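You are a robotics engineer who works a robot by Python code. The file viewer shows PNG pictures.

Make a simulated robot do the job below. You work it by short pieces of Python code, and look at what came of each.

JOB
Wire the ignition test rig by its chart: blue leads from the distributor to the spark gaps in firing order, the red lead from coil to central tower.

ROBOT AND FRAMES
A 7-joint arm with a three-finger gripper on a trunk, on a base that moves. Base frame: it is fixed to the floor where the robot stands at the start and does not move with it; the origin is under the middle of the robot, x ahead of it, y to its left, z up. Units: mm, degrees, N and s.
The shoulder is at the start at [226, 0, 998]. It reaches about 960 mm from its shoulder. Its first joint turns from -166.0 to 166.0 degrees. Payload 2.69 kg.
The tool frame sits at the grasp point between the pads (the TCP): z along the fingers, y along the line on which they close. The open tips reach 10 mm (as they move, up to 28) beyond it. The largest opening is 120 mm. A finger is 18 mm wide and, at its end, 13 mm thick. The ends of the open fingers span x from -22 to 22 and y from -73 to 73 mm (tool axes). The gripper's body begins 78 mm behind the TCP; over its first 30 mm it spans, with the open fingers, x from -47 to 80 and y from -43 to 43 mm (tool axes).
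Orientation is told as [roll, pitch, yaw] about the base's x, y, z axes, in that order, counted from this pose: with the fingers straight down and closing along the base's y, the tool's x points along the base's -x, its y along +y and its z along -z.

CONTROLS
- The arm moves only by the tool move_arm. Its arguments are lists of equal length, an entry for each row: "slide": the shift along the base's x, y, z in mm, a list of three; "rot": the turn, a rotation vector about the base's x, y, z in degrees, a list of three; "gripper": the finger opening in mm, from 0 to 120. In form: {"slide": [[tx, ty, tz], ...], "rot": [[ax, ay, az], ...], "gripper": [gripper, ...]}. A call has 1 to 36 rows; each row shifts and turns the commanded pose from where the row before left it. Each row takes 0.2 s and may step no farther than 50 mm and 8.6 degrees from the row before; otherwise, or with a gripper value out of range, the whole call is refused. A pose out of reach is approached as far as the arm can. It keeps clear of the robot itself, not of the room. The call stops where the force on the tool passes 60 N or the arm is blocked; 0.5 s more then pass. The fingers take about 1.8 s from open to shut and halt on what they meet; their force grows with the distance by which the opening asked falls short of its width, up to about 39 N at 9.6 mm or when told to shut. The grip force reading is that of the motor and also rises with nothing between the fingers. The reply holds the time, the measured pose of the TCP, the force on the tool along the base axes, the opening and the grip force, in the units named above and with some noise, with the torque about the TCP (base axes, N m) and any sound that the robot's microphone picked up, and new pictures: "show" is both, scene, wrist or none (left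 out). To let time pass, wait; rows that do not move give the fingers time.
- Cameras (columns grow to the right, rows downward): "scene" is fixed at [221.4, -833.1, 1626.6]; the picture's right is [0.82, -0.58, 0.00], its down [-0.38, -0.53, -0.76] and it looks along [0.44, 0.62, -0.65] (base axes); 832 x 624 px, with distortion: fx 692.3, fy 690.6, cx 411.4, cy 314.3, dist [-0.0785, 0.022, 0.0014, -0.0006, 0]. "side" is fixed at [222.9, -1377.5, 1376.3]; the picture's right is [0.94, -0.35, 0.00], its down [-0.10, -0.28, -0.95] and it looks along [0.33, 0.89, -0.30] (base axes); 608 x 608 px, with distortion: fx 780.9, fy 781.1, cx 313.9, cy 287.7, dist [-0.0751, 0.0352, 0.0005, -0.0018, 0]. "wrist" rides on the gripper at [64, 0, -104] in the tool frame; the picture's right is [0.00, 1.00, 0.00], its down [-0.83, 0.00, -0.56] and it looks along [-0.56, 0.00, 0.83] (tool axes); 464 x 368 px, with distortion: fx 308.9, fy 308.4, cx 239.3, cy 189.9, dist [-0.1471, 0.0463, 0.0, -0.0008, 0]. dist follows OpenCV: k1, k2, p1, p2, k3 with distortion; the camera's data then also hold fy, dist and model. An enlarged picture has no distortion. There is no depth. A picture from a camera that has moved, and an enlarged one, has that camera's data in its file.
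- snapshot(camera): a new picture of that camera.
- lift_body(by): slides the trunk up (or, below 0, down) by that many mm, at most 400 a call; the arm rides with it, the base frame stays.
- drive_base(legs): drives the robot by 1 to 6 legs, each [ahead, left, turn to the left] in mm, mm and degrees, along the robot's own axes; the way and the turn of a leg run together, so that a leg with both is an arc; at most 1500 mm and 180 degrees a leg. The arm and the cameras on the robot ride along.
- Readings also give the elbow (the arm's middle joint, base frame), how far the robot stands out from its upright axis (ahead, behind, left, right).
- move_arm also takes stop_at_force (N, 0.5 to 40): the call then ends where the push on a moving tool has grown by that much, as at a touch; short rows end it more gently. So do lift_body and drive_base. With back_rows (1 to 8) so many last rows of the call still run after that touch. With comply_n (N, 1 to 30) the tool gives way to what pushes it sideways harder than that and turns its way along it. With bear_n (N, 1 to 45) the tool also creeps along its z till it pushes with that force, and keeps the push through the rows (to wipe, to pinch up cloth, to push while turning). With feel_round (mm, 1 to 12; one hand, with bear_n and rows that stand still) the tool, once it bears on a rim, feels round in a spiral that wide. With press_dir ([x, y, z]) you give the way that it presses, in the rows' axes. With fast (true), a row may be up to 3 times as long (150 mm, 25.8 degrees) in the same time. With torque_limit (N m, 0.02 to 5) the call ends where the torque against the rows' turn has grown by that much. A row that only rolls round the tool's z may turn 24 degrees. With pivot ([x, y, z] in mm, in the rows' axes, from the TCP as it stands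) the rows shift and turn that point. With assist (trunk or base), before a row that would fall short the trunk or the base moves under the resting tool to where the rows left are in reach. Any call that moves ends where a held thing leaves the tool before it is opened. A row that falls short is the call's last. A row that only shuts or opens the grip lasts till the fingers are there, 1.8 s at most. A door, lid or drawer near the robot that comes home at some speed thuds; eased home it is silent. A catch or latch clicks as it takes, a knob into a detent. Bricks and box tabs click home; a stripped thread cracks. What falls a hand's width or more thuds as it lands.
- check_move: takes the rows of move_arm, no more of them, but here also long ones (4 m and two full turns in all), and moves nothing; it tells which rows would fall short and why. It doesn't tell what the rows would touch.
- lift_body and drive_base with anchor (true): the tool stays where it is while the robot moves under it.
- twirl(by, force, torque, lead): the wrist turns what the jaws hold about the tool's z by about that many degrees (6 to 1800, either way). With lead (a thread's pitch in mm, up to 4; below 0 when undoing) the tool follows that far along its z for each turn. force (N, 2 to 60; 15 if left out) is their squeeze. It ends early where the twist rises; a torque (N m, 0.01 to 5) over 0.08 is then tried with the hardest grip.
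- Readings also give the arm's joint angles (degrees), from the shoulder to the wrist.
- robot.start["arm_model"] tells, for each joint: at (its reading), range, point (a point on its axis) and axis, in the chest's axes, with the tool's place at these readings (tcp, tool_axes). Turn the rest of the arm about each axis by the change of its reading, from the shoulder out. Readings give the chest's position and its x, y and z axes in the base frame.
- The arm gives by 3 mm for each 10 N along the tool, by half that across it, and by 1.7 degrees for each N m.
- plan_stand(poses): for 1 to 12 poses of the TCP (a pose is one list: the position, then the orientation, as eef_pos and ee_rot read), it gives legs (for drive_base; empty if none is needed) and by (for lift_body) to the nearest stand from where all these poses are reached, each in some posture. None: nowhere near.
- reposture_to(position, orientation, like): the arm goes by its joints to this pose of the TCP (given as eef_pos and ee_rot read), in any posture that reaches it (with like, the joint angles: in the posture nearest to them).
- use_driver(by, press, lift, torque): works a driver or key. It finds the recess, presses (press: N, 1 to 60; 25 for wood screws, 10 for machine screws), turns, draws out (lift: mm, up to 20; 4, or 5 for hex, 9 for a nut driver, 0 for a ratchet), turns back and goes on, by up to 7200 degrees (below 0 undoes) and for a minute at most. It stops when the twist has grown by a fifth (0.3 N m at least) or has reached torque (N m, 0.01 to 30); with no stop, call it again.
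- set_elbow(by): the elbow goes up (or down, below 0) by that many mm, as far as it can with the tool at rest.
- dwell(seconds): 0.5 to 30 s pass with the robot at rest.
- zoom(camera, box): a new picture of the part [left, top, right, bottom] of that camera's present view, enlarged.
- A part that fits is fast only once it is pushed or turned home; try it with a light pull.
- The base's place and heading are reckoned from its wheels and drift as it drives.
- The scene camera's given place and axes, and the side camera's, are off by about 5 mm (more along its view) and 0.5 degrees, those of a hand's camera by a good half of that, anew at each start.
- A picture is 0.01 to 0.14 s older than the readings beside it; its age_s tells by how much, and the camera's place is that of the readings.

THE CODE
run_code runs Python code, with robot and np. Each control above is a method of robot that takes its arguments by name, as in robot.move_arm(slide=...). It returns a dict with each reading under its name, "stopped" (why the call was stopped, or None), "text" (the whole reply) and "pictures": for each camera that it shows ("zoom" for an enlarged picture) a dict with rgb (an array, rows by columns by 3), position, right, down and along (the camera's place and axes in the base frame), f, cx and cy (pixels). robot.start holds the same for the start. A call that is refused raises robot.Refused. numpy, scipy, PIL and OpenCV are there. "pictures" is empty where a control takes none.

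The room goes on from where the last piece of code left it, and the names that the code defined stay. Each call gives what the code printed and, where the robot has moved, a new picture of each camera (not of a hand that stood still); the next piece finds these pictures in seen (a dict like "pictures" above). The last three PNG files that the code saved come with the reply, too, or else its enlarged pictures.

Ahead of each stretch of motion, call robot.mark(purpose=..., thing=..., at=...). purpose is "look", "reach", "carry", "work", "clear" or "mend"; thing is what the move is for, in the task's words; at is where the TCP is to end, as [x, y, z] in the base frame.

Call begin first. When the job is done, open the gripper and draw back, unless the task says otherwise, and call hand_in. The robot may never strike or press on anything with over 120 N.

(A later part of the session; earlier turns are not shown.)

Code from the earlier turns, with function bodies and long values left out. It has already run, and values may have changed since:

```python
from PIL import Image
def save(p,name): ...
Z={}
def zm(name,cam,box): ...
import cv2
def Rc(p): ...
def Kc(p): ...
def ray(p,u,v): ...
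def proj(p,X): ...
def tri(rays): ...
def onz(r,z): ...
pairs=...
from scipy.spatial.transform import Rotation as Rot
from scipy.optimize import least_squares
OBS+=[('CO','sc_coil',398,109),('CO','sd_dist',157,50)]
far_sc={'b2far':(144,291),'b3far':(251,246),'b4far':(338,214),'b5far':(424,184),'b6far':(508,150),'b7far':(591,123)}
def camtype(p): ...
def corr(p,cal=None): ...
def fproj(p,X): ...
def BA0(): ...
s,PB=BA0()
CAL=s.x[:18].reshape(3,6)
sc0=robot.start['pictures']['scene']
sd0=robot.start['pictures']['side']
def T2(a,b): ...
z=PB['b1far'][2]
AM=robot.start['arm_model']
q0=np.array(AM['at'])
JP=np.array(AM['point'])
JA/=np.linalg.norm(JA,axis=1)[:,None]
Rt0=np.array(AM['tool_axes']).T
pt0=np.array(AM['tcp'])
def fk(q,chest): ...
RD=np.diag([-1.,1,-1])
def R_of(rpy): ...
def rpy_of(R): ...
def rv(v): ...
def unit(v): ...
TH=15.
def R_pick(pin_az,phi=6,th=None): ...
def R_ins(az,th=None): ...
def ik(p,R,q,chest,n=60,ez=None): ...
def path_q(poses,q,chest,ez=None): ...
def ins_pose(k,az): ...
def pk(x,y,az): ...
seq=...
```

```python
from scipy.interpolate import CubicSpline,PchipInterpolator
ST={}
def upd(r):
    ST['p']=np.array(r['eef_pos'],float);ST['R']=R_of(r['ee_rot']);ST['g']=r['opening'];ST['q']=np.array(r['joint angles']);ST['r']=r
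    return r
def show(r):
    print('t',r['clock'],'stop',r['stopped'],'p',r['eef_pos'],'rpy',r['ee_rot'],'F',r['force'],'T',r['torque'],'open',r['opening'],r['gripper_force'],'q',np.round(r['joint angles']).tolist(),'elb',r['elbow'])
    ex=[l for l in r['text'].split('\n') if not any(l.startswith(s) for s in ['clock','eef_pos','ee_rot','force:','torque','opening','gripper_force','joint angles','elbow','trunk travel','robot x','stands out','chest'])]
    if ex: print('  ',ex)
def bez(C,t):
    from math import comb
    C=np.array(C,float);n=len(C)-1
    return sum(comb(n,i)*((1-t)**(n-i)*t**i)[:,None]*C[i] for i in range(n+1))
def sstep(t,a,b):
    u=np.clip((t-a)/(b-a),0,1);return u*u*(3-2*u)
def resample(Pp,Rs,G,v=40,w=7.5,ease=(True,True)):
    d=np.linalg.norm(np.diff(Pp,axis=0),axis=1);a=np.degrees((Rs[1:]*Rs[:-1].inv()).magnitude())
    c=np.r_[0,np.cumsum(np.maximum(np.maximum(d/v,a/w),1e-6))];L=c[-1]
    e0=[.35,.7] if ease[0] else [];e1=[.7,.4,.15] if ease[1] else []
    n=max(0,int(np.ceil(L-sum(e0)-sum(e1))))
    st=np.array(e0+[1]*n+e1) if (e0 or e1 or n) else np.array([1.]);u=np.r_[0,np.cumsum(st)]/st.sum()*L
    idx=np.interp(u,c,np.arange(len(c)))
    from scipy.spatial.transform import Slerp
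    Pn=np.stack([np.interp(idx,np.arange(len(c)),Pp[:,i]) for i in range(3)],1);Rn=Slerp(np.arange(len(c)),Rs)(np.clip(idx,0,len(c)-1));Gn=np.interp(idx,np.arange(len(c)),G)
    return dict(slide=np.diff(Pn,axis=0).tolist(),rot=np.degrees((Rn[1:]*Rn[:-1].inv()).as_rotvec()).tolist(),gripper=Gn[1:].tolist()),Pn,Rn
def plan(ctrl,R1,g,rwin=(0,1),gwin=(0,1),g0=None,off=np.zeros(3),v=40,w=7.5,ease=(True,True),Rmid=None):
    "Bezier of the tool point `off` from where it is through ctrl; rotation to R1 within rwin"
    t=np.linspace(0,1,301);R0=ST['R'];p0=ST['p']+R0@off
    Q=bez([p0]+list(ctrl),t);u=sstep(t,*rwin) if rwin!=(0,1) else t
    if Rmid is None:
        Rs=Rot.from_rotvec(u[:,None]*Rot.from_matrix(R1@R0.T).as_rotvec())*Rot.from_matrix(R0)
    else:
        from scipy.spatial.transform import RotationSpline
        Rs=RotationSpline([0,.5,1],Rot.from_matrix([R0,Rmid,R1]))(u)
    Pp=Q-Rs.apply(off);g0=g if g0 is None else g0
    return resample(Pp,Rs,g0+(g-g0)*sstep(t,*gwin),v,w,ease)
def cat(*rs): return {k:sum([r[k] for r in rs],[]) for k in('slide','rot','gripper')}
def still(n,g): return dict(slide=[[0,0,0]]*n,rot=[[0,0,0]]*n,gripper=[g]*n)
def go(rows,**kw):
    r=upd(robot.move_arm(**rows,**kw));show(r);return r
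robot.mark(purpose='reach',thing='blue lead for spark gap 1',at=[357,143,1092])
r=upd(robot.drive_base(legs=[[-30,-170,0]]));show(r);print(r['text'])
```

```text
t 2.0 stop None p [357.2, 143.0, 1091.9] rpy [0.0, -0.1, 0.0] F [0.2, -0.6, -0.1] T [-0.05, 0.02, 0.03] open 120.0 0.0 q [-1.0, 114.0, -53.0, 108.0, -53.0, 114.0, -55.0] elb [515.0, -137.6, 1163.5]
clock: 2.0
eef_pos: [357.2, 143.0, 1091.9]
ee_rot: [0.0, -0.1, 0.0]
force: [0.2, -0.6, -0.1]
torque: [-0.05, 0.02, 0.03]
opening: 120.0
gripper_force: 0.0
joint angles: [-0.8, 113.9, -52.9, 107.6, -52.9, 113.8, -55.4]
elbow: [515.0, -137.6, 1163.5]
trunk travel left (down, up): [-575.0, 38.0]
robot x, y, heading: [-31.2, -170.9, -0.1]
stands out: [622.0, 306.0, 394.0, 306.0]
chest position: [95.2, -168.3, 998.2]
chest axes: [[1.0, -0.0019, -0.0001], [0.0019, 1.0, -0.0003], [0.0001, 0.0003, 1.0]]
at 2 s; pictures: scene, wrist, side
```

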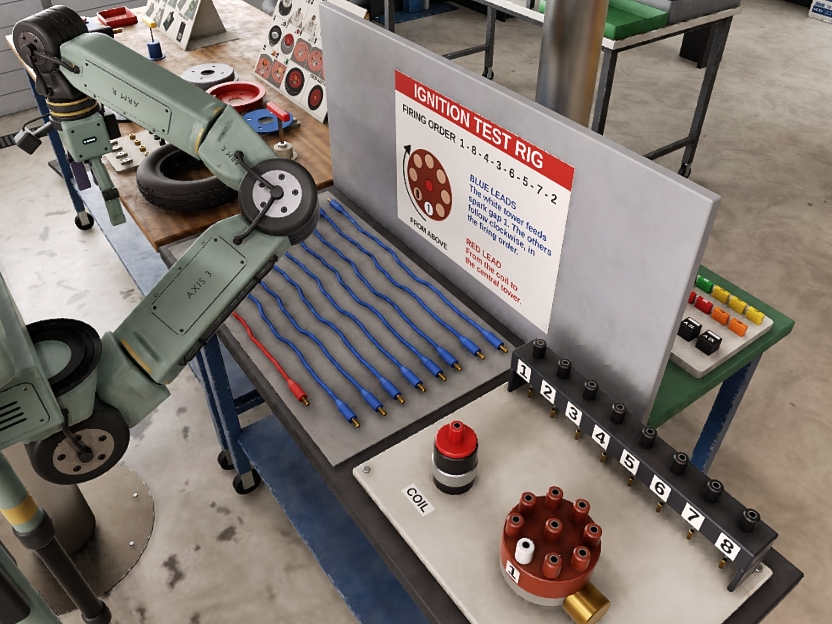

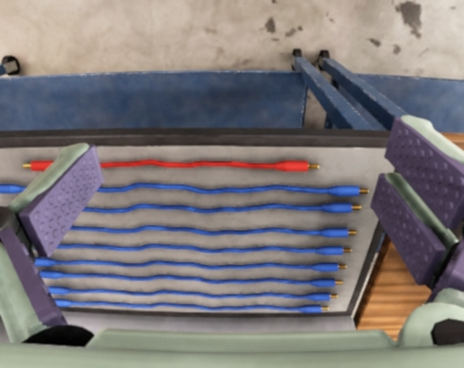

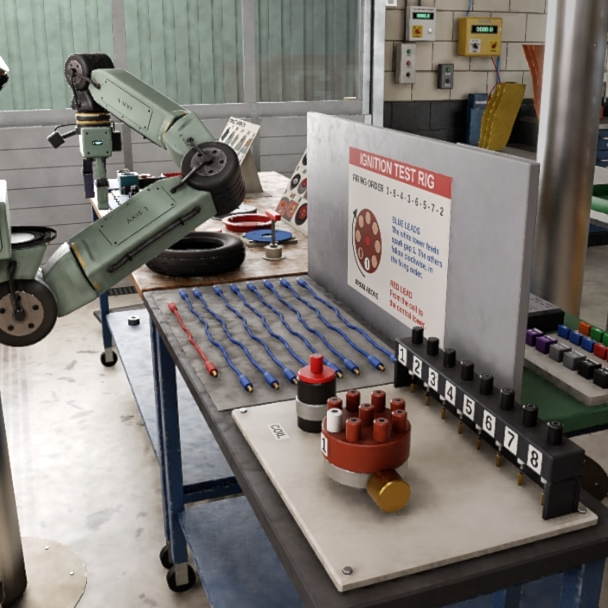

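```python
zm('w1_a','wrist',[280,150,390,240]);zm('w1_b','wrist',[280,235,390,325]);zm('w1_c','wrist',[0,130,110,220])
near_px={'r':('sc_near1',(168,443),(54,300)),'b1':('sc_near1',(467,570),(341,418)),'b2':('sc_near1',(625,502),(491,357)),'b3':('sc_near1',(733,428),(601,286)),
'b4':('sc_near2',(206,451),(72,314)),'b5':('sc_near2',(326,384),(192,252)),'b6':('sc_near2',(417,325),(284,196)),'b7':('sc_near2',(554,256),(419,132)),'b8':('sc_near2',(693,218),(553,97))}
NEAR={}
for k,(im,a,b) in near_px.items():
    A=onz(ray(corr(Z[im]),*a),832.7);B=onz(ray(corr(Z[im]),*b),832.7);NEAR[k]=(A,B);print(k,A,B,np.linalg.norm(A-B).round(1),np.degrees(np.arctan2(*(A-B)[1::-1])).round(1))
L=27.
def F_off(L): return np.array([-22.,0,L+3.6])
Fp=NEAR['b8'][0]+[0,16,0];Rp=R_pick(-90,8)
hov=Fp+[0,0,50]
rows,Pn,Rn=plan([ST['p']+[250,-200,0],hov+[-40,0,120],hov],Rp,26,rwin=(0,.85),gwin=(0,.8),g0=120,off=F_off(L),v=45)
print(len(rows['slide']),Pn[-1]);print(robot.check_move(**rows)['text'])
```

```text
w1_a (374, 464, 3) 1231.6 -162.3 165.3
w1_b (374, 464, 3) 1168.5 -149.5 -171.9
w1_c (374, 464, 3) 1117.1 943.5 245.9
r [ 498.3 -166.8  832.7] [ 498.1 -105.   832.7] 61.8 -89.8
b1 [ 538.5 -246.6  832.7] [ 538.7 -185.1  832.7] 61.5 -90.3
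b2 [ 582.6 -251.   832.7] [ 581.5 -189.5  832.7] 61.5 -89.0
b3 [ 618.9 -246.4  832.7] [ 619.  -184.9  832.7] 61.6 -90.1
b4 [ 659.1 -246.8  832.7] [ 659.2 -185.5  832.7] 61.3 -90.0
b5 [ 699.2 -245.9  832.7] [ 699.5 -185.1  832.7] 60.8 -90.3
b6 [ 732.4 -242.8  832.7] [ 733.4 -182.   832.7] 60.8 -91.0
b7 [ 779.3 -243.9  832.7] [ 780.3 -183.3  832.7] 60.6 -90.9
b8 [ 820.2 -254.7  832.7] [ 820.6 -194.   832.7] 60.7 -90.3
20 [ 816.9 -209.5  906.3]
every row is in reach
at 2 s; pictures: scene, wrist, side, w1_a.png, w1_b.png, w1_c.png
```

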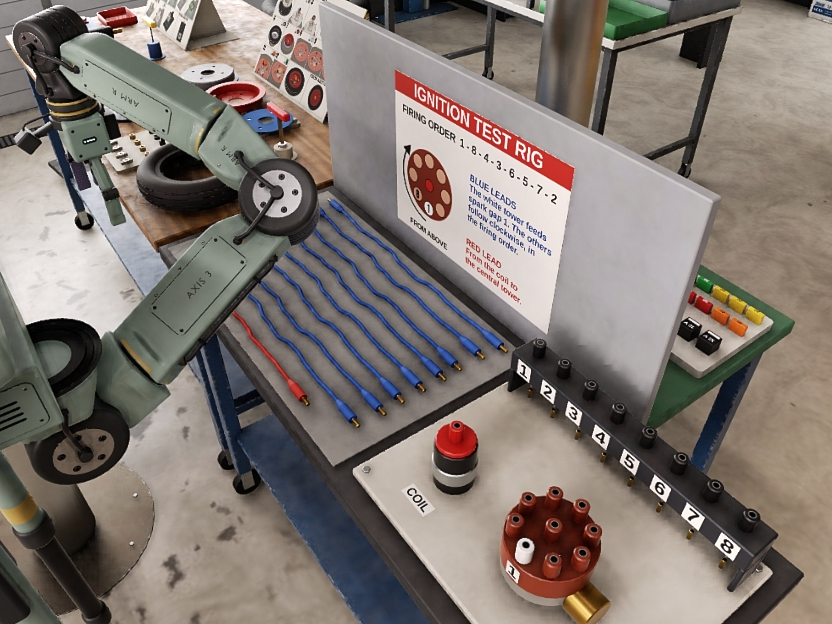

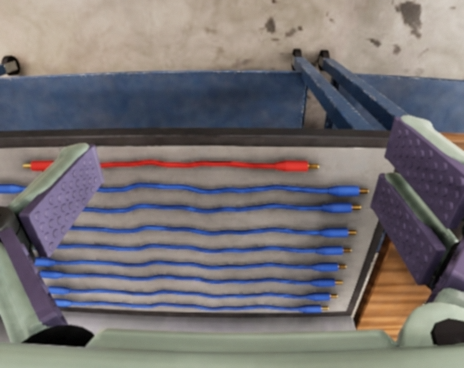

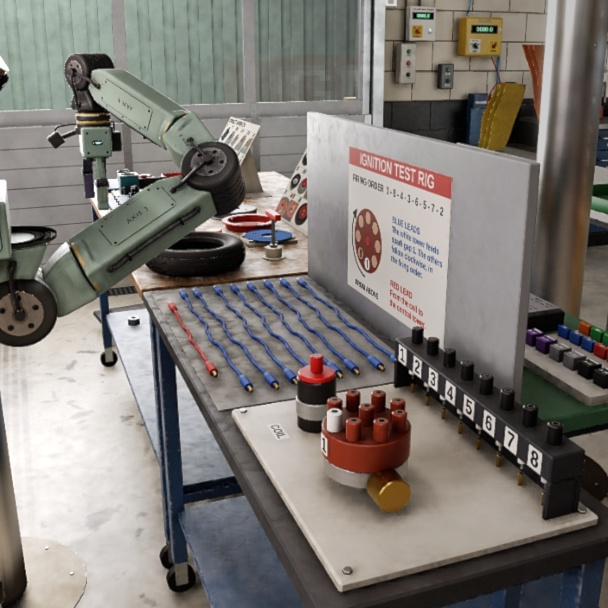

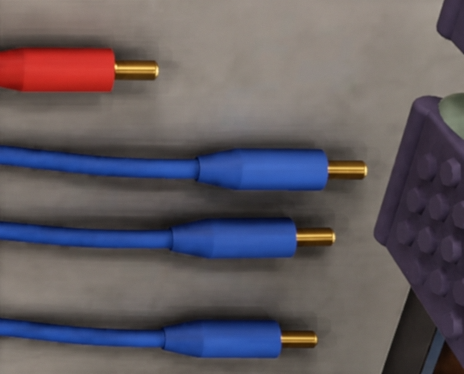

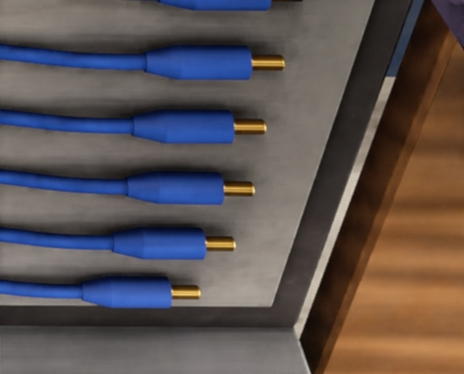

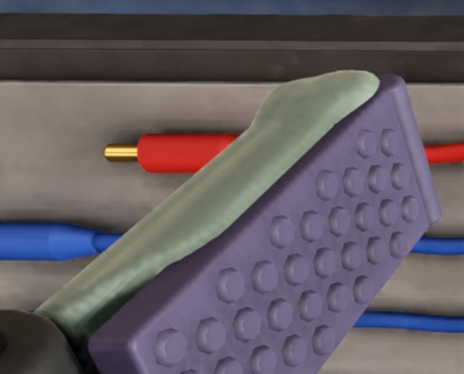

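```python
for k,v in {'redfar':(159,70),'b1far':(368,170),'b2far':(335,237),'b3far':(317,339)}.items(): OBS.append((k,'w1_a')+v)
for k,v in {'b4far':(286,63),'b5far':(267,127),'b6far':(256,189),'b7far':(236,244),'b8far':(201,292)}.items(): OBS.append((k,'w1_b')+v)
OBS.append(('redtip','w1_c',104,152))
for o in OBS[-10:]: print(o[0],onz(ray(corr(Z[o[1]]),o[2],o[3]),832.7)-PB[o[0]])
robot.mark(purpose='reach',thing='blue lead for spark gap 1',at=Pn[-1].tolist())
r=go(rows);print(Pn[-1],rpy_of(Rp))
zm('w2_a','wrist',[130,70,350,245])
def zat(name,cam,X,half=60):
    p0=sc0 if cam=='scene' else sd0
    u,v=fproj(corr(p0),np.array(X,float))[0];H,W=p0['rgb'].shape[:2];hw=half*W/H
    u=np.clip(u,hw,W-hw);v=np.clip(v,half,H-half)
    p=robot.zoom(camera=cam,box=[int(u-hw),int(v-half),int(u+hw),int(v+half)])['pictures']['zoom'];Z[name]=p;save(p,name+'.png');return p
zat('s2','scene',Fp+[0,20,40]);zat('d2','side',Fp+[0,20,50])
```

```text
redfar [-0.9 -1.5  0.1]
b1far [ 0.1 -1.2  0. ]
b2far [-0.1 -1.6  0. ]
b3far [-0.1 -2.1 -0. ]
b4far [ 0.2 -1.9 -0.1]
b5far [-0.2 -2.2  0. ]
b6far [ 0. -2.  0.]
b7far [ 0.5 -2.5  0.1]
b8far [-0.1 -2.9  0. ]
redtip [-4.4 -0.9 -0. ]
t 6.4 stop None p [816.6, -210.1, 905.6] rpy [7.9, -14.9, -91.9] F [-0.1, 0.3, -0.2] T [-0.02, -0.01, -0.01] open 25.9 0.0 q [38.0, 104.0, -87.0, 77.0, -93.0, 99.0, -51.0] elb [490.2, -355.3, 1086.6]
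   ["joints allow a turn about the tool's z of: [220.0, -120.0]"]
[ 816.9 -209.5  906.3] [  8.3 -14.9 -92.1]
w2_a (374, 464, 3) 625.4 230.1 256.3
at 6 s; pictures: scene, wrist, side, w2_a.png, s2.png, d2.png
```

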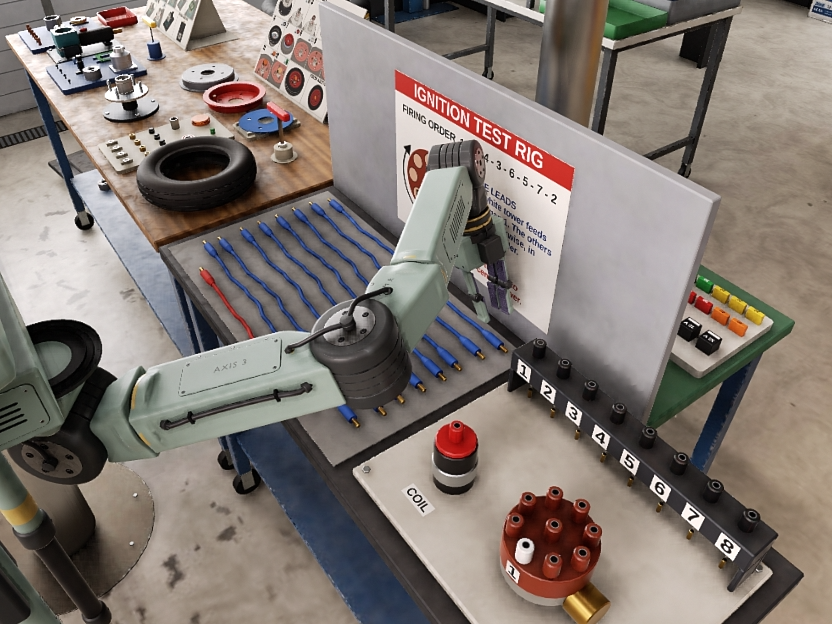

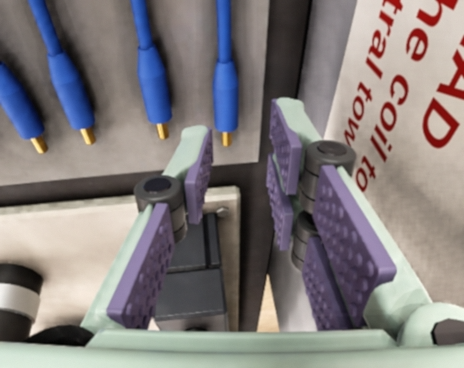

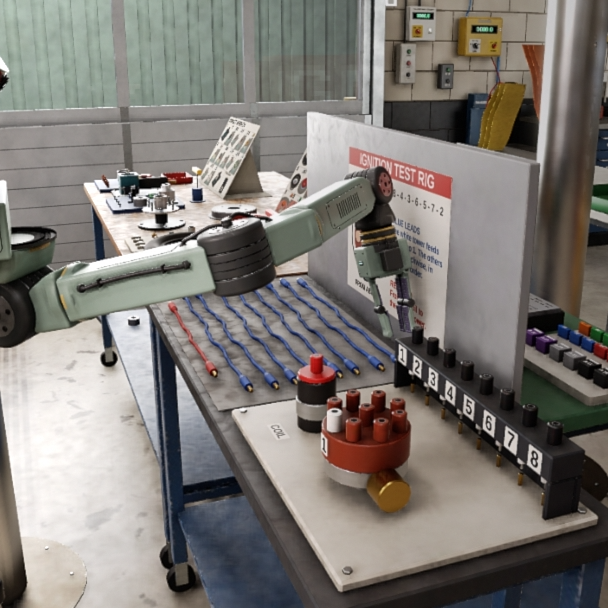

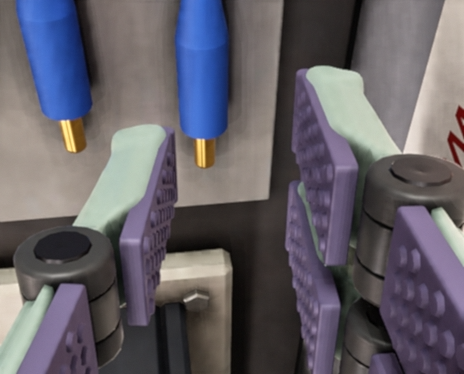

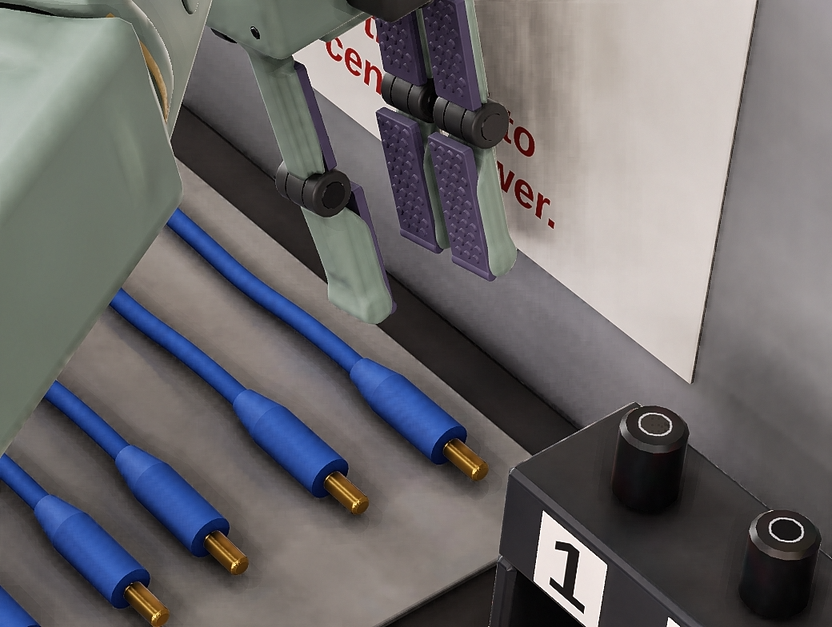

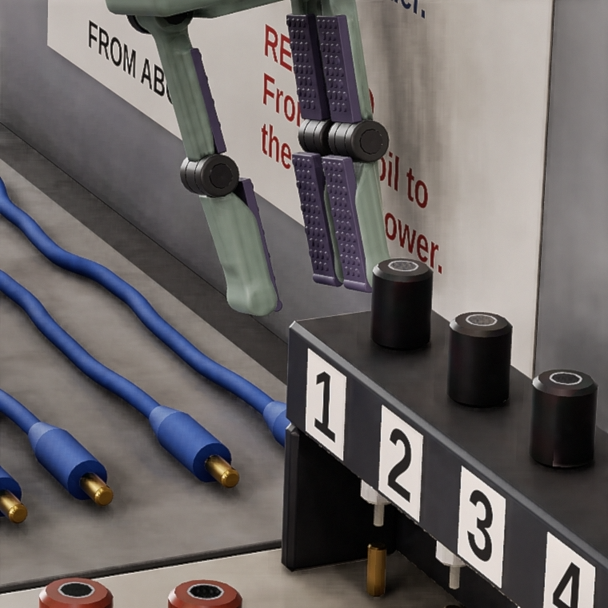

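```python
ST2=dict(ST)
tipc=ST['p']+ST['R']@[0,0,15]
zat('s2b','scene',tipc,half=40);zat('d2b','side',tipc,half=40)
zm('w2_b','wrist',[10,70,250,200])
def overlay(name,pts,out=None,lines=(),scale=1):
    p=corr(Z[name]);im=np.ascontiguousarray(np.asarray(Z[name]['rgb']).astype(np.uint8))
    if scale!=1: im=cv2.resize(im,None,fx=scale,fy=scale,interpolation=cv2.INTER_CUBIC)
    f=lambda X:(fproj(p,np.array(X,float))+.5)*scale-.5
    for u,v in (f(pts) if len(pts) else []): cv2.circle(im,(int(u*16),int(v*16)),40,(0,255,0),1,cv2.LINE_AA,4)
    for l in lines: cv2.polylines(im,[(f(l)*16).astype(np.int32)],False,(255,255,0),1,cv2.LINE_AA,4)
    Image.fromarray(im).save(out or name+'.png')
def pads(L,w,st=None):
    st=st or ST
    out=[]
    for x0,x1,sg in[(-9,9,-1),(4,22,1),(-22,-4,1)]:
        out.append([st['p']+st['R']@[x,sg*w/2,z] for x,z in[(x0,L-40),(x0,L),(x1,L),(x1,L-40),(x0,L-40)]])
    return out
overlay('s2b',[],lines=pads(27,26));overlay('d2b',[],lines=pads(27,26));overlay('w2_a',[NEAR['b8'][0],NEAR['b7'][0]],lines=pads(27,26),scale=2)
```

```text
w2_b (374, 464, 3) 545.6 444.6 293.7
at 6 s; pictures: s2b.png, d2b.png, w2_a.png
```

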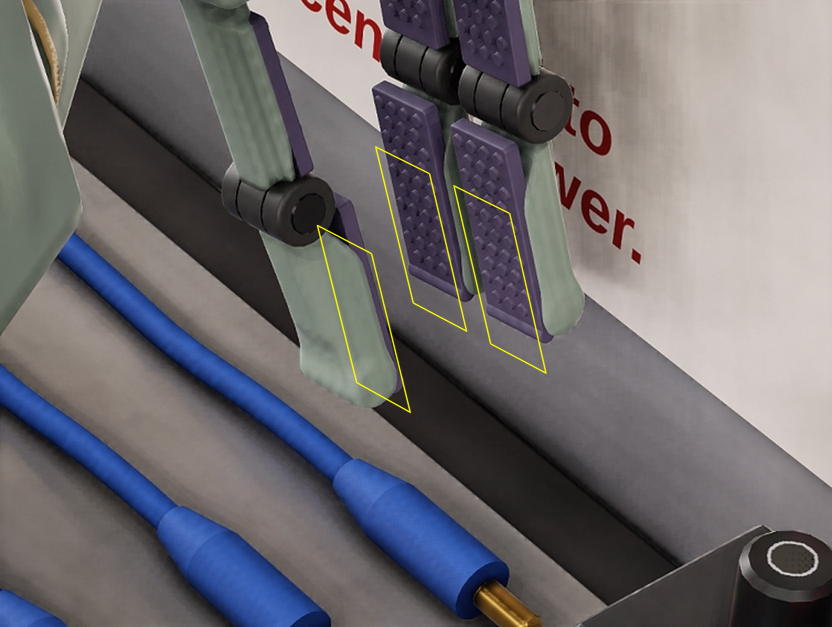

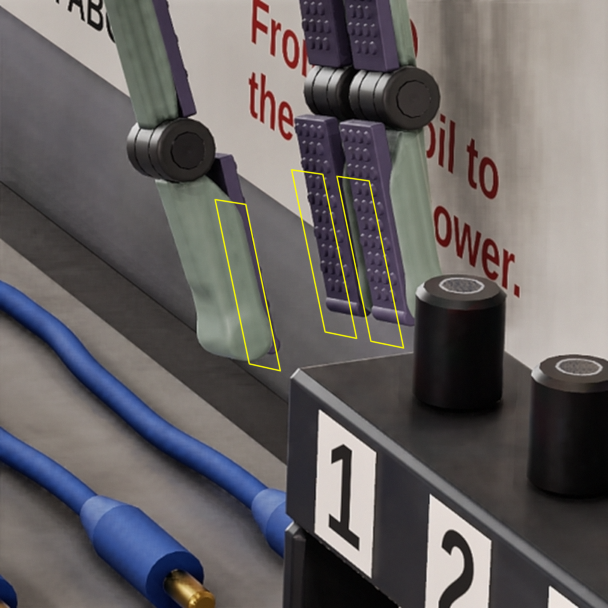

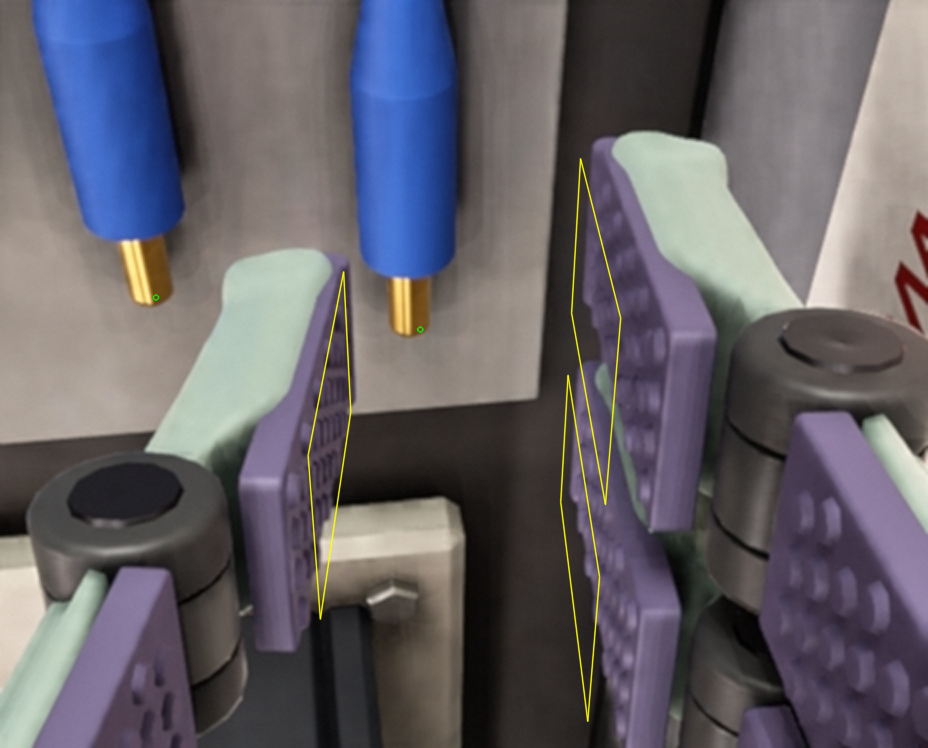

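```python
def crop(name,box,s=3,step=20,out=None):
    im=np.asarray(Z[name]['rgb']).astype(np.uint8);l,t,r_,b=box
    c=cv2.resize(np.ascontiguousarray(im[t:b,l:r_]),None,fx=s,fy=s,interpolation=cv2.INTER_CUBIC)
    for u in range(-(-l//step)*step,r_,step):
        x=int((u-l+.5)*s);cv2.putText(c,str(u),(x-12,12),0,.4,(255,255,0),1)
        for v in range(-(-t//step)*step,b,step):
            y=int((v-t+.5)*s);cv2.circle(c,(x,y),1,(255,255,0),-1)
    for v in range(-(-t//step)*step,b,step): cv2.putText(c,str(v),(0,int((v-t+.5)*s)+4),0,.4,(255,255,0),1)
    Image.fromarray(c).save(out or name+'_c.png')
zm('w2_c','wrist',[170,90,350,270])
crop('s2b',(270,60,600,420),3);crop('d2b',(150,60,450,380),3);crop('w2_c',(0,0,464,374),2)
```

```text
w2_c (374, 464, 3) 619.8 187.8 207.9
at 6 s; pictures: s2b_c.png, d2b_c.png, w2_c_c.png
```

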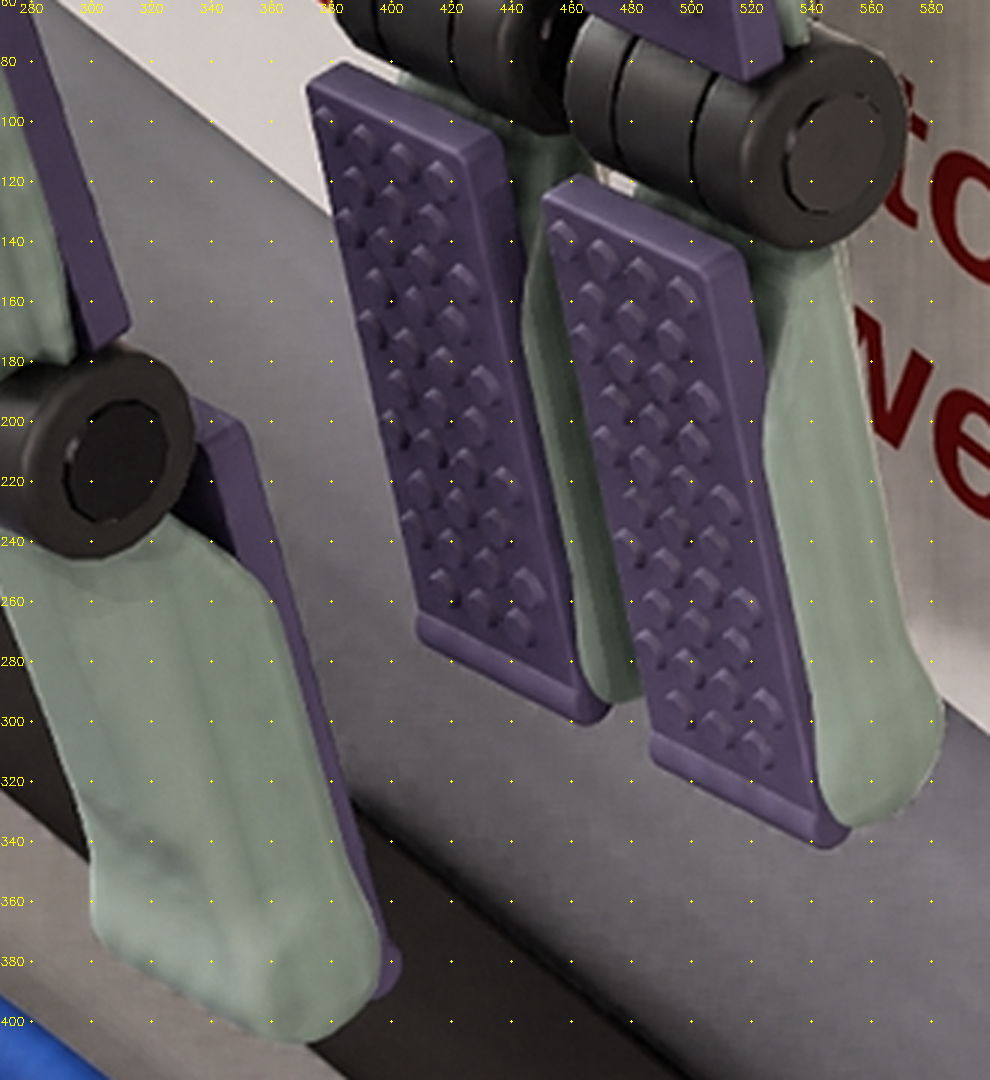

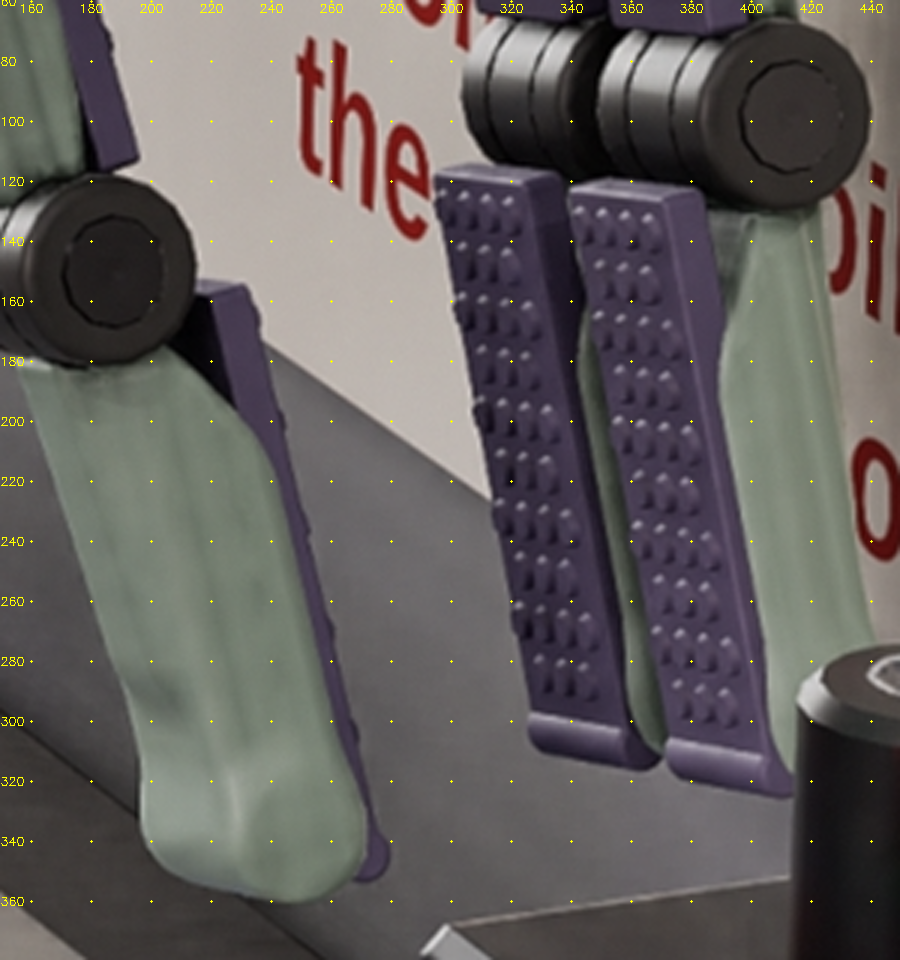

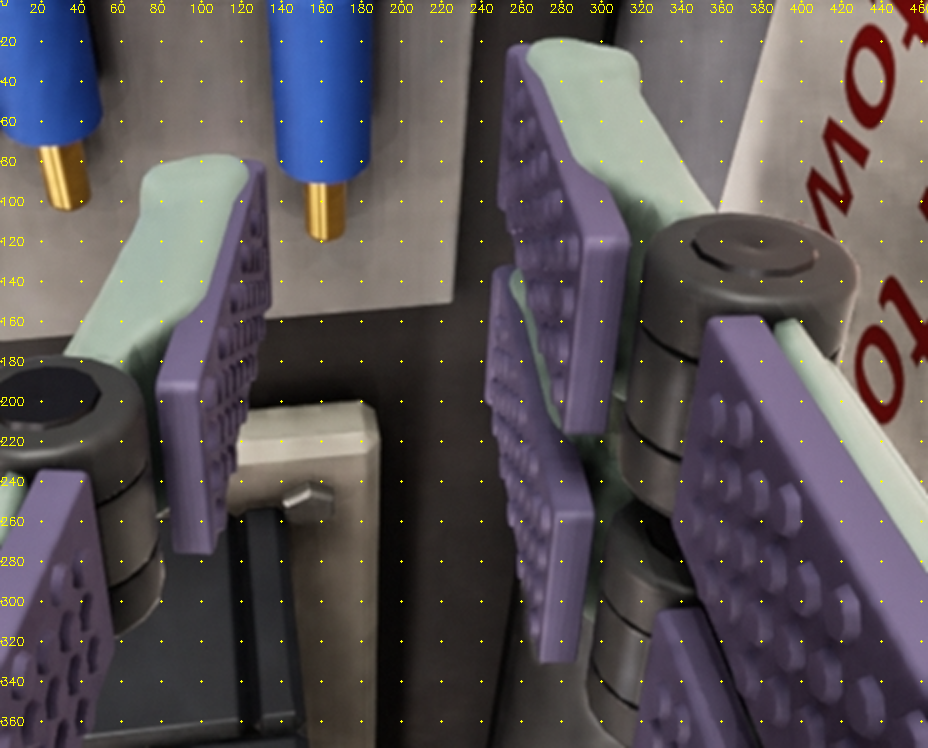

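```python
for i in range(4):
    r=robot.snapshot(camera='wrist');p=r['pictures']['wrist']
    print(r.get('eef_pos'),r.get('ee_rot'),p['position'],np.array(p['right'])*1000,np.array(p['along'])*1000, r.get('clock'))
print(r.keys(),r['text'])
for k,st in[('w2_a',ST2),('w0_a',dict(p=np.array(robot.start['eef_pos']),R=R_of(robot.start['ee_rot']))),('w1_a',dict(p=np.array([357.2,143,1091.9]),R=R_of([0,-.1,0])))]:
    p=Z[k];print(k,st['R'].T@(p['position']-st['p']),(Rc(p)@st['R']*1000).round(1).tolist())
p=ST2['r']['pictures'];print(p.keys())
save(Z['w2_b'],'w2_b.png');crop('w2_b',(0,0,464,374),2)
```

```text
None None [ 805.1 -120.8  988.8] [991.    6.3 133.3] [  92.5 -752.3 -652.2] None
None None [ 805.1 -120.8  988.8] [991.    6.3 133.3] [  92.5 -752.3 -652.2] None
None None [ 805.1 -120.8  988.8] [991.    6.3 133.3] [  92.5 -752.3 -652.2] None
None None [ 805.1 -120.8  988.8] [991.    6.3 133.3] [  92.5 -752.3 -652.2] None
dict_keys(['stopped', 'text', 'taken', 'pictures']) taken
w2_a [  64.5   -0.1 -104.3] [[3.6, 1000.0, -1.5], [-831.2, 2.1, -556.0], [-556.0, 3.2, 831.2]]
w0_a [  65.2    0.1 -105.2] [[5.4, 1000.0, 0.2], [-831.8, 4.6, -555.0], [-555.0, 2.8, 831.8]]
w1_a [  65.     0.1 -104. ] [[1.2, 1000.0, -1.4], [-832.1, 0.2, -554.6], [-554.6, 1.8, 832.1]]
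dict_keys([])
at 6 s; pictures: w2_b.png, w2_b_c.png
```

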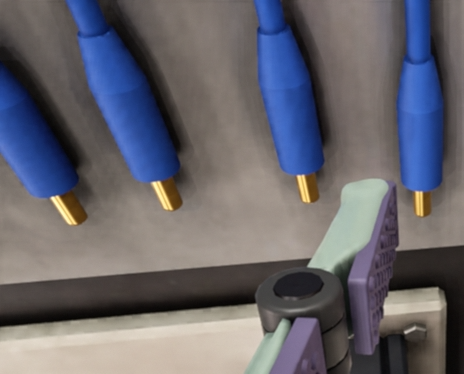

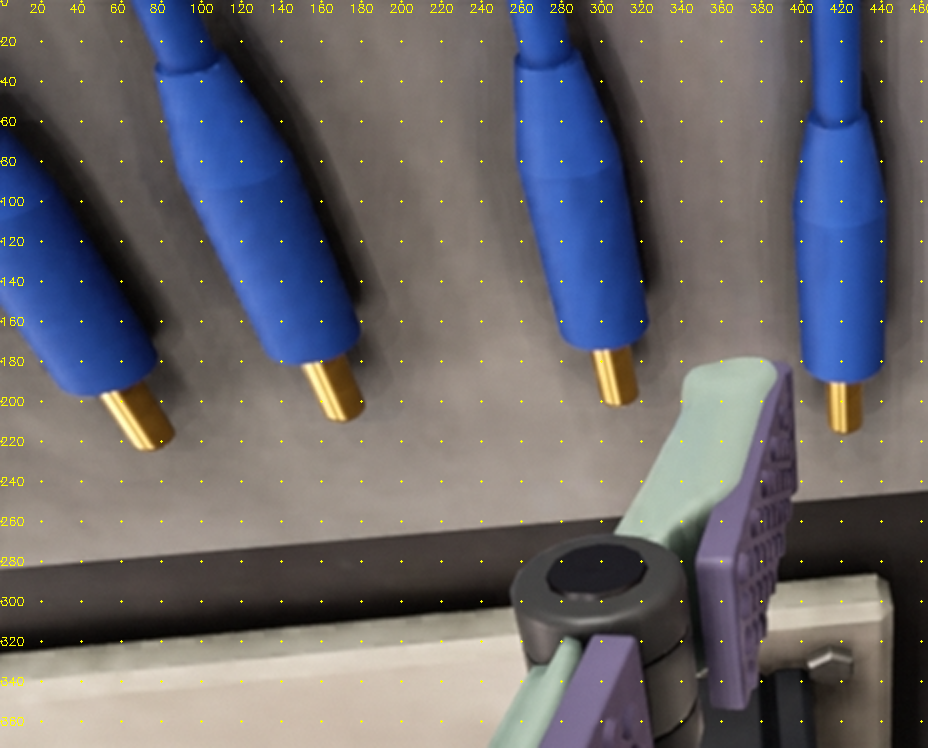

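```python
MT=np.array([64.5,0,-104.3]);MR=np.array([[0,1,0],[-.8315,0,-.5556],[-.5556,0,.8315]]);u_,s_,v_=np.linalg.svd(MR);MR=u_@v_
def tool_from_cam(p):
    R=Rc(p).T@MR;return np.array(p['position'])-R@MT,R
def cam_from_tool(p,tp,tR):
    q=dict(p);q['position']=tp+tR@MT;q['right'],q['down'],q['along']=MR@tR.T;return q
def avgpose(lst):
    return np.mean([a for a,b in lst],0),Rot.from_matrix([b for a,b in lst]).mean().as_matrix()
POSES={'0':avgpose([tool_from_cam(Z['w0_a']),(np.array(robot.start['eef_pos']),R_of(robot.start['ee_rot']))]),
 '1':avgpose([tool_from_cam(Z['w1_a']),(np.array([357.2,143,1091.9]),R_of([0,-.1,0]))]),
 '2':avgpose([tool_from_cam(Z['w2_a']),(ST2['p'],ST2['R'])])}
IMP={'w0_a':'0','w0_b':'0','w1_a':'1','w1_b':'1','w1_c':'1','w2_a':'2','w2_b':'2','w2_c':'2','s2b':'2','d2b':'2'}
OBS=[o for o in OBS if o[1]!='w1_c']
OBS+=[('b8tip','w2_c',162,114),('b7tip','w2_c',35,99),('b8tip','w2_b',422,211),('b7tip','w2_b',309,198),('b6tip','w2_b',172,204.5),('b5tip','w2_b',76,219),('b8tip','sc_near2',693,218)]
# tool features: (x, side, top?) 
TOBS=[('s2b',22,1,1,372,89),('s2b',4,1,1,426,114),('s2b',22,1,0,409,272),('s2b',4,1,0,463,300),('s2b',-4,1,1,450,126),('s2b',-22,1,1,505,152),('s2b',-4,1,0,487,312),('s2b',-22,1,0,543,341),('s2b',-9,-1,1,351,202),('s2b',-9,-1,0,402,388),
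('d2b',22,1,1,294,119),('d2b',4,1,1,326,122),('d2b',22,1,0,327,309),('d2b',4,1,0,360,314),('d2b',-4,1,1,339,124),('d2b',-22,1,1,372,127),('d2b',-4,1,0,373,318),('d2b',-22,1,0,406,324),('d2b',-9,-1,1,232,155),('d2b',-9,-1,0,278,351),
('w2_c',22,1,0,254,23),('w2_c',4,1,0,249,102),('w2_c',22,1,1,290,119),('w2_c',4,1,1,281,215),('w2_c',-4,1,0,246,133),('w2_c',-22,1,0,242,198),('w2_c',-4,1,1,276,253),('w2_c',-22,1,1,269,330),('w2_c',9,-1,0,132,81),('w2_c',-9,-1,0,135,152),('w2_c',9,-1,1,100,192),('w2_c',-9,-1,1,106,276)]
EXTRA=[]
def BA():
    names=sorted({o[0] for o in OBS});pid=sorted(POSES)
    X0=np.array([PB[n] if n in PB else tri([ray(corr(Z[o[1]]),o[2],o[3]) for o in OBS if o[0]==n])[0] for n in names])
    nP=len(pid)
    def unpack(v):
        return v[:18].reshape(3,6),v[18:21],v[21:25],v[25:25+6*nP].reshape(-1,6),v[25+6*nP:].reshape(-1,3)
    def res(v,dbg=False):
        cal,bo,geo,dp,X=unpack(v);r=[];T={}
        for i,k in enumerate(pid):
            p,R=POSES[k];p=p+dp[i,:3];R=rv(dp[i,3:])@R
            if k=='0': B=rv([0,0,bo[2]]);p=B@p+[bo[0],bo[1],0];R=B@R
            T[k]=(p,R)
        cs={}
        for k in {o[1] for o in OBS}|{o[0] for o in TOBS}:
            cs[k]=corr(cam_from_tool(Z[k],*T[IMP[k]]) if camtype(Z[k])==2 else Z[k],cal)
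        for n,k,u,w in OBS:
            e=(fproj(cs[k],X[names.index(n)])[0]-[u,w]);r+=list(e/1.2)
            if dbg and np.abs(e).max()>2: print(n,k,e)
        for k,x,sg,top,u,w in TOBS:
            p,R=T[IMP[k]];e=(fproj(cs[k],p+R@[x,sg*geo[2+top],geo[top]])[0]-[u,w]);r+=list(e/2)
            if dbg and np.abs(e).max()>2.5: print(k,x,sg,top,e)
        r+=list((cal/np.array([[4,4,6,.35,.35,.35],[4,4,6,.35,.35,.35],[2,2,3,.2,.2,.2]])).ravel())
        r+=list(bo/[3,3,.3]);r+=list((dp/[.5,.5,.5,.12,.12,.12]).ravel())
        zs=np.array([X[i,2] for i,n in enumerate(names) if n[0] in 'TGC']);r+=list((zs-zs.mean())/0.3)
        zs=np.array([X[i,2] for i,n in enumerate(names) if n[0] in 'br']);r+=list((zs-zs.mean())/0.3)
        for f in EXTRA: r+=list(f(dict(zip(names,X)),T,geo))
        return np.array(r)
    s=least_squares(res,np.r_[CAL.ravel(),0,0,0,24,-25,13,14,np.zeros(6*nP),X0.ravel()],x_scale='jac')
    res(s.x,True)
    cal,bo,geo,dp,X=unpack(s.x);sd=np.sqrt(np.diag(np.linalg.inv(s.jac.T@s.jac)))
    print('cost',s.cost,'cal',cal.round(2).tolist(),'base',bo.round(2).tolist(),'geo',geo,sd[21:25],'dp',dp.round(2).tolist())
    return cal,dict(zip(names,X)),dict(zip(names,sd[25+6*nP:].reshape(-1,3)))
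cal,PB2,SD=BA()
for k in ['G1','G8','T1','CO','b8tip','b7tip','b1tip','b8far']: print(k,PB2[k],SD[k])
```

```text
s2b -9 -1 0 [ 1.9 -3.1]
d2b -9 -1 0 [ 1.1 -2.7]
cost 21.80151825709585 cal [[-0.88, 4.15, 5.71, -0.36, 0.02, 0.41], [-2.56, 4.25, -1.14, 0.02, 0.23, 0.07], [-0.57, 2.71, 0.01, 0.18, 0.05, -0.09]] base [-1.72, 0.46, -0.15] geo [ 25.9 -20.6  13.5  15. ] [2.2 2.1 0.1 0.1] dp [[-0.05, 0.01, -0.05, 0.0, 0.03, -0.04], [-0.19, -0.05, -0.19, -0.06, 0.09, 0.03], [0.31, 0.05, 0.38, -0.0, -0.02, 0.02]]
G1 [ 782.7 -355.2  945.1] [0.8 1.1 2. ]
G8 [ 781.3 -705.5  945.1] [1.1 1.4 2. ]
T1 [ 548.9 -580.1  945.1] [1.1 1.2 2. ]
CO [ 592.5 -405.   945.2] [0.9 1.1 2. ]
b8tip [ 818.4 -258.1  830.2] [0.6 0.8 2.2]
b7tip [ 777.8 -247.3  830.4] [0.6 0.8 2.2]
b1tip [ 537.6 -248.6  830.3] [0.7 0.9 2.2]
b8far [822.3 323.2 830.2] [1.1 1.6 2.2]
at 6 s; pictures: none, as the robot has not moved
```

```python
CAL=cal;PB=PB2;ZP=830.2
def sync():
    "average the reading with the hand camera's own pose"
    p=robot.snapshot(camera='wrist')['pictures']['wrist']
    ST['p'],ST['R']=avgpose([tool_from_cam(p),(np.array(ST['r']['eef_pos']),R_of(ST['r']['ee_rot']))]);return p
FO=np.array([-22.,0,27.1])
ST['p'],ST['R']=POSES['2']
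tip=PB['b8tip'];az=-90.3
Fp=tip-16*np.array([np.cos(np.radians(az)),np.sin(np.radians(az)),0]);Rp=R_pick(az,6)
rows,Pn,Rn=plan([Fp+[0,0,30],Fp+[0,0,5]],Rp,21,g0=26,gwin=(0,.5),rwin=(0,.7),off=FO,v=18)
print(Pn[-1],len(rows['slide']))
robot.mark(purpose='reach',thing='blue lead for spark gap 1',at=(Pn[-1]-[0,0,5]).tolist())
r=go(rows)
r=go(dict(slide=[[0,0,-1]]*8,rot=[[0,0,0]]*8,gripper=[21]*8),stop_at_force=2.5)
sync();print(ST['p'],ST['p']+ST['R']@FO,Fp)
zm('w3','wrist',[160,60,320,220]);zat('s3','scene',Fp+[0,15,10],half=40)
```

```text
[ 816.4 -213.8  855.6] 6
t 8.0 stop None p [815.3, -212.2, 856.2] rpy [6.9, -14.8, -92.3] F [-0.9, 0.6, -0.9] T [-0.04, 0.0, -0.06] open 20.9 0.1 q [38.0, 101.0, -90.0, 79.0, -95.0, 96.0, -49.0] elb [496.3, -362.1, 1064.7]
   ["joints allow a turn about the tool's z of: [220.0, -120.0]"]
t 9.4 stop stopped in row 5: the force on the tool changed by as much as was asked; the commanded pose now lies on the row's line, as far along as the tool got p [816.5, -213.2, 854.7] rpy [6.9, -14.8, -92.3] F [0.1, 0.1, 1.2] T [-0.01, 0.03, -0.01] open 20.9 0.0 q [38.0, 101.0, -90.0, 79.0, -95.0, 96.0, -49.0] elb [493.8, -361.2, 1064.1]
   ["joints allow a turn about the tool's z of: [220.0, -120.0]", "stopped in row 5: the force on the tool changed by as much as was asked; the commanded pose now lies on the row's line, as far along as the tool got"]
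[ 816.3 -213.6  854.1] [ 818.5 -241.8  833.7] [ 818.4 -242.1  830.2]
w3 (374, 464, 3) 697.7 229.9 304.7
at 9 s; pictures: scene, wrist, side, w3.png, s3.png
```

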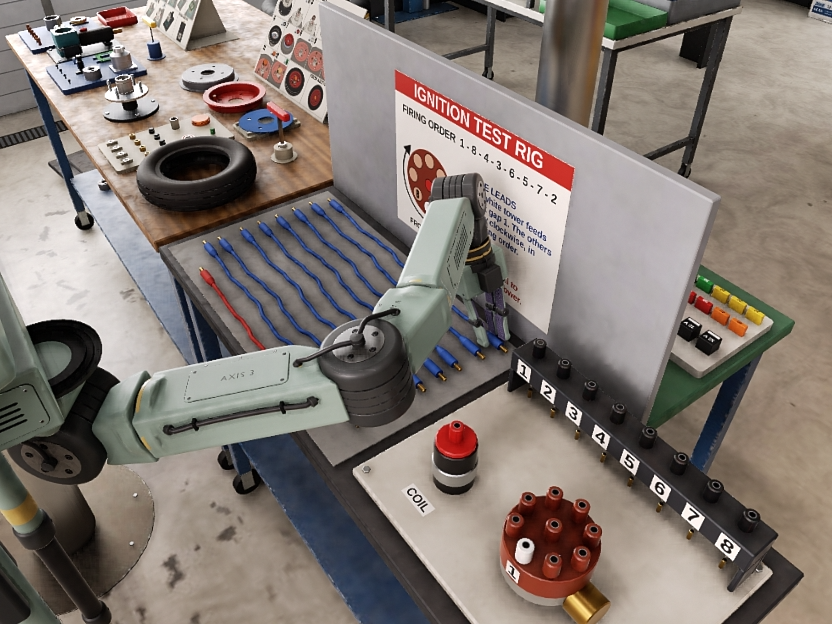

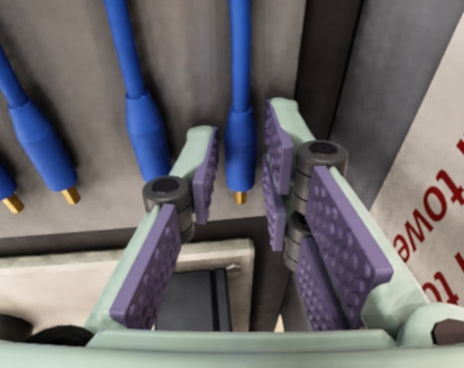

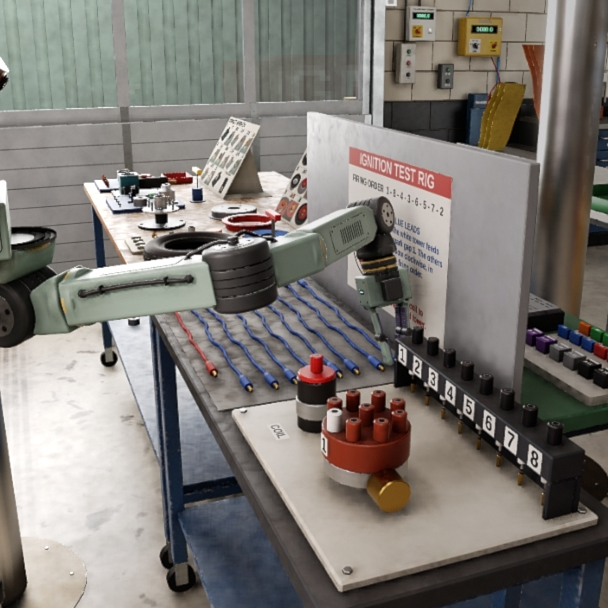

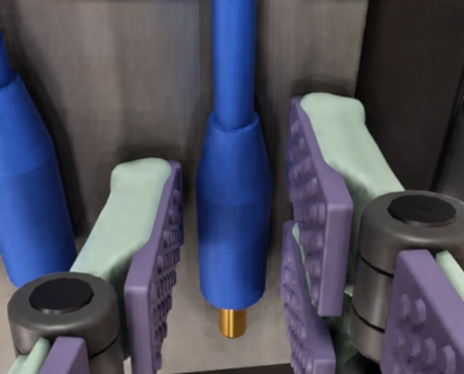

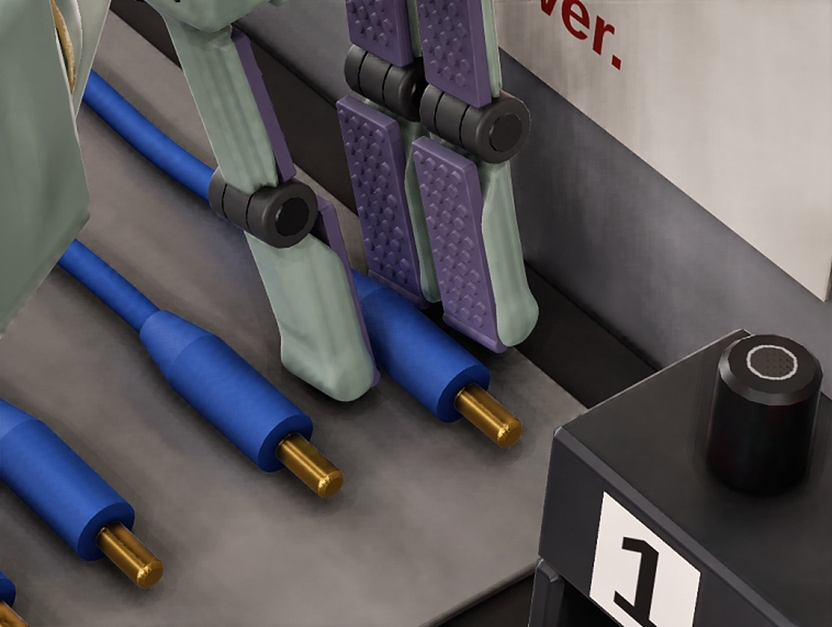

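```python
POSES['3']=(ST['p'].copy(),ST['R'].copy());IMP.update(w3='3',s3='3')
PROF=[(-16,2.7),(-15.2,3.5),(0,3.5),(0,8),(31,8),(45,4.8)]
def plug_lines(F,a,n=24,prof=None):
    a=unit(a);e1=unit(np.cross(a,[.3,.5,.8]));e2=np.cross(a,e1);t=np.linspace(0,2*np.pi,n+1)
    return [F+a*s+r*(np.cos(t)[:,None]*e1+np.sin(t)[:,None]*e2) for s,r in (prof or PROF)]
a=-np.array([np.cos(np.radians(az)),np.sin(np.radians(az)),0])
ls=plug_lines(Fp,a)+pads(25,22)
overlay('w3',[],lines=ls,scale=2,out='o1.png');overlay('s3',[],lines=ls,out='o2.png')
print(ST['R'].T@(Fp-ST['p']))
```

```text
[-21.3  -0.5  30.6]
at 9 s; pictures: o1.png, o2.png
```

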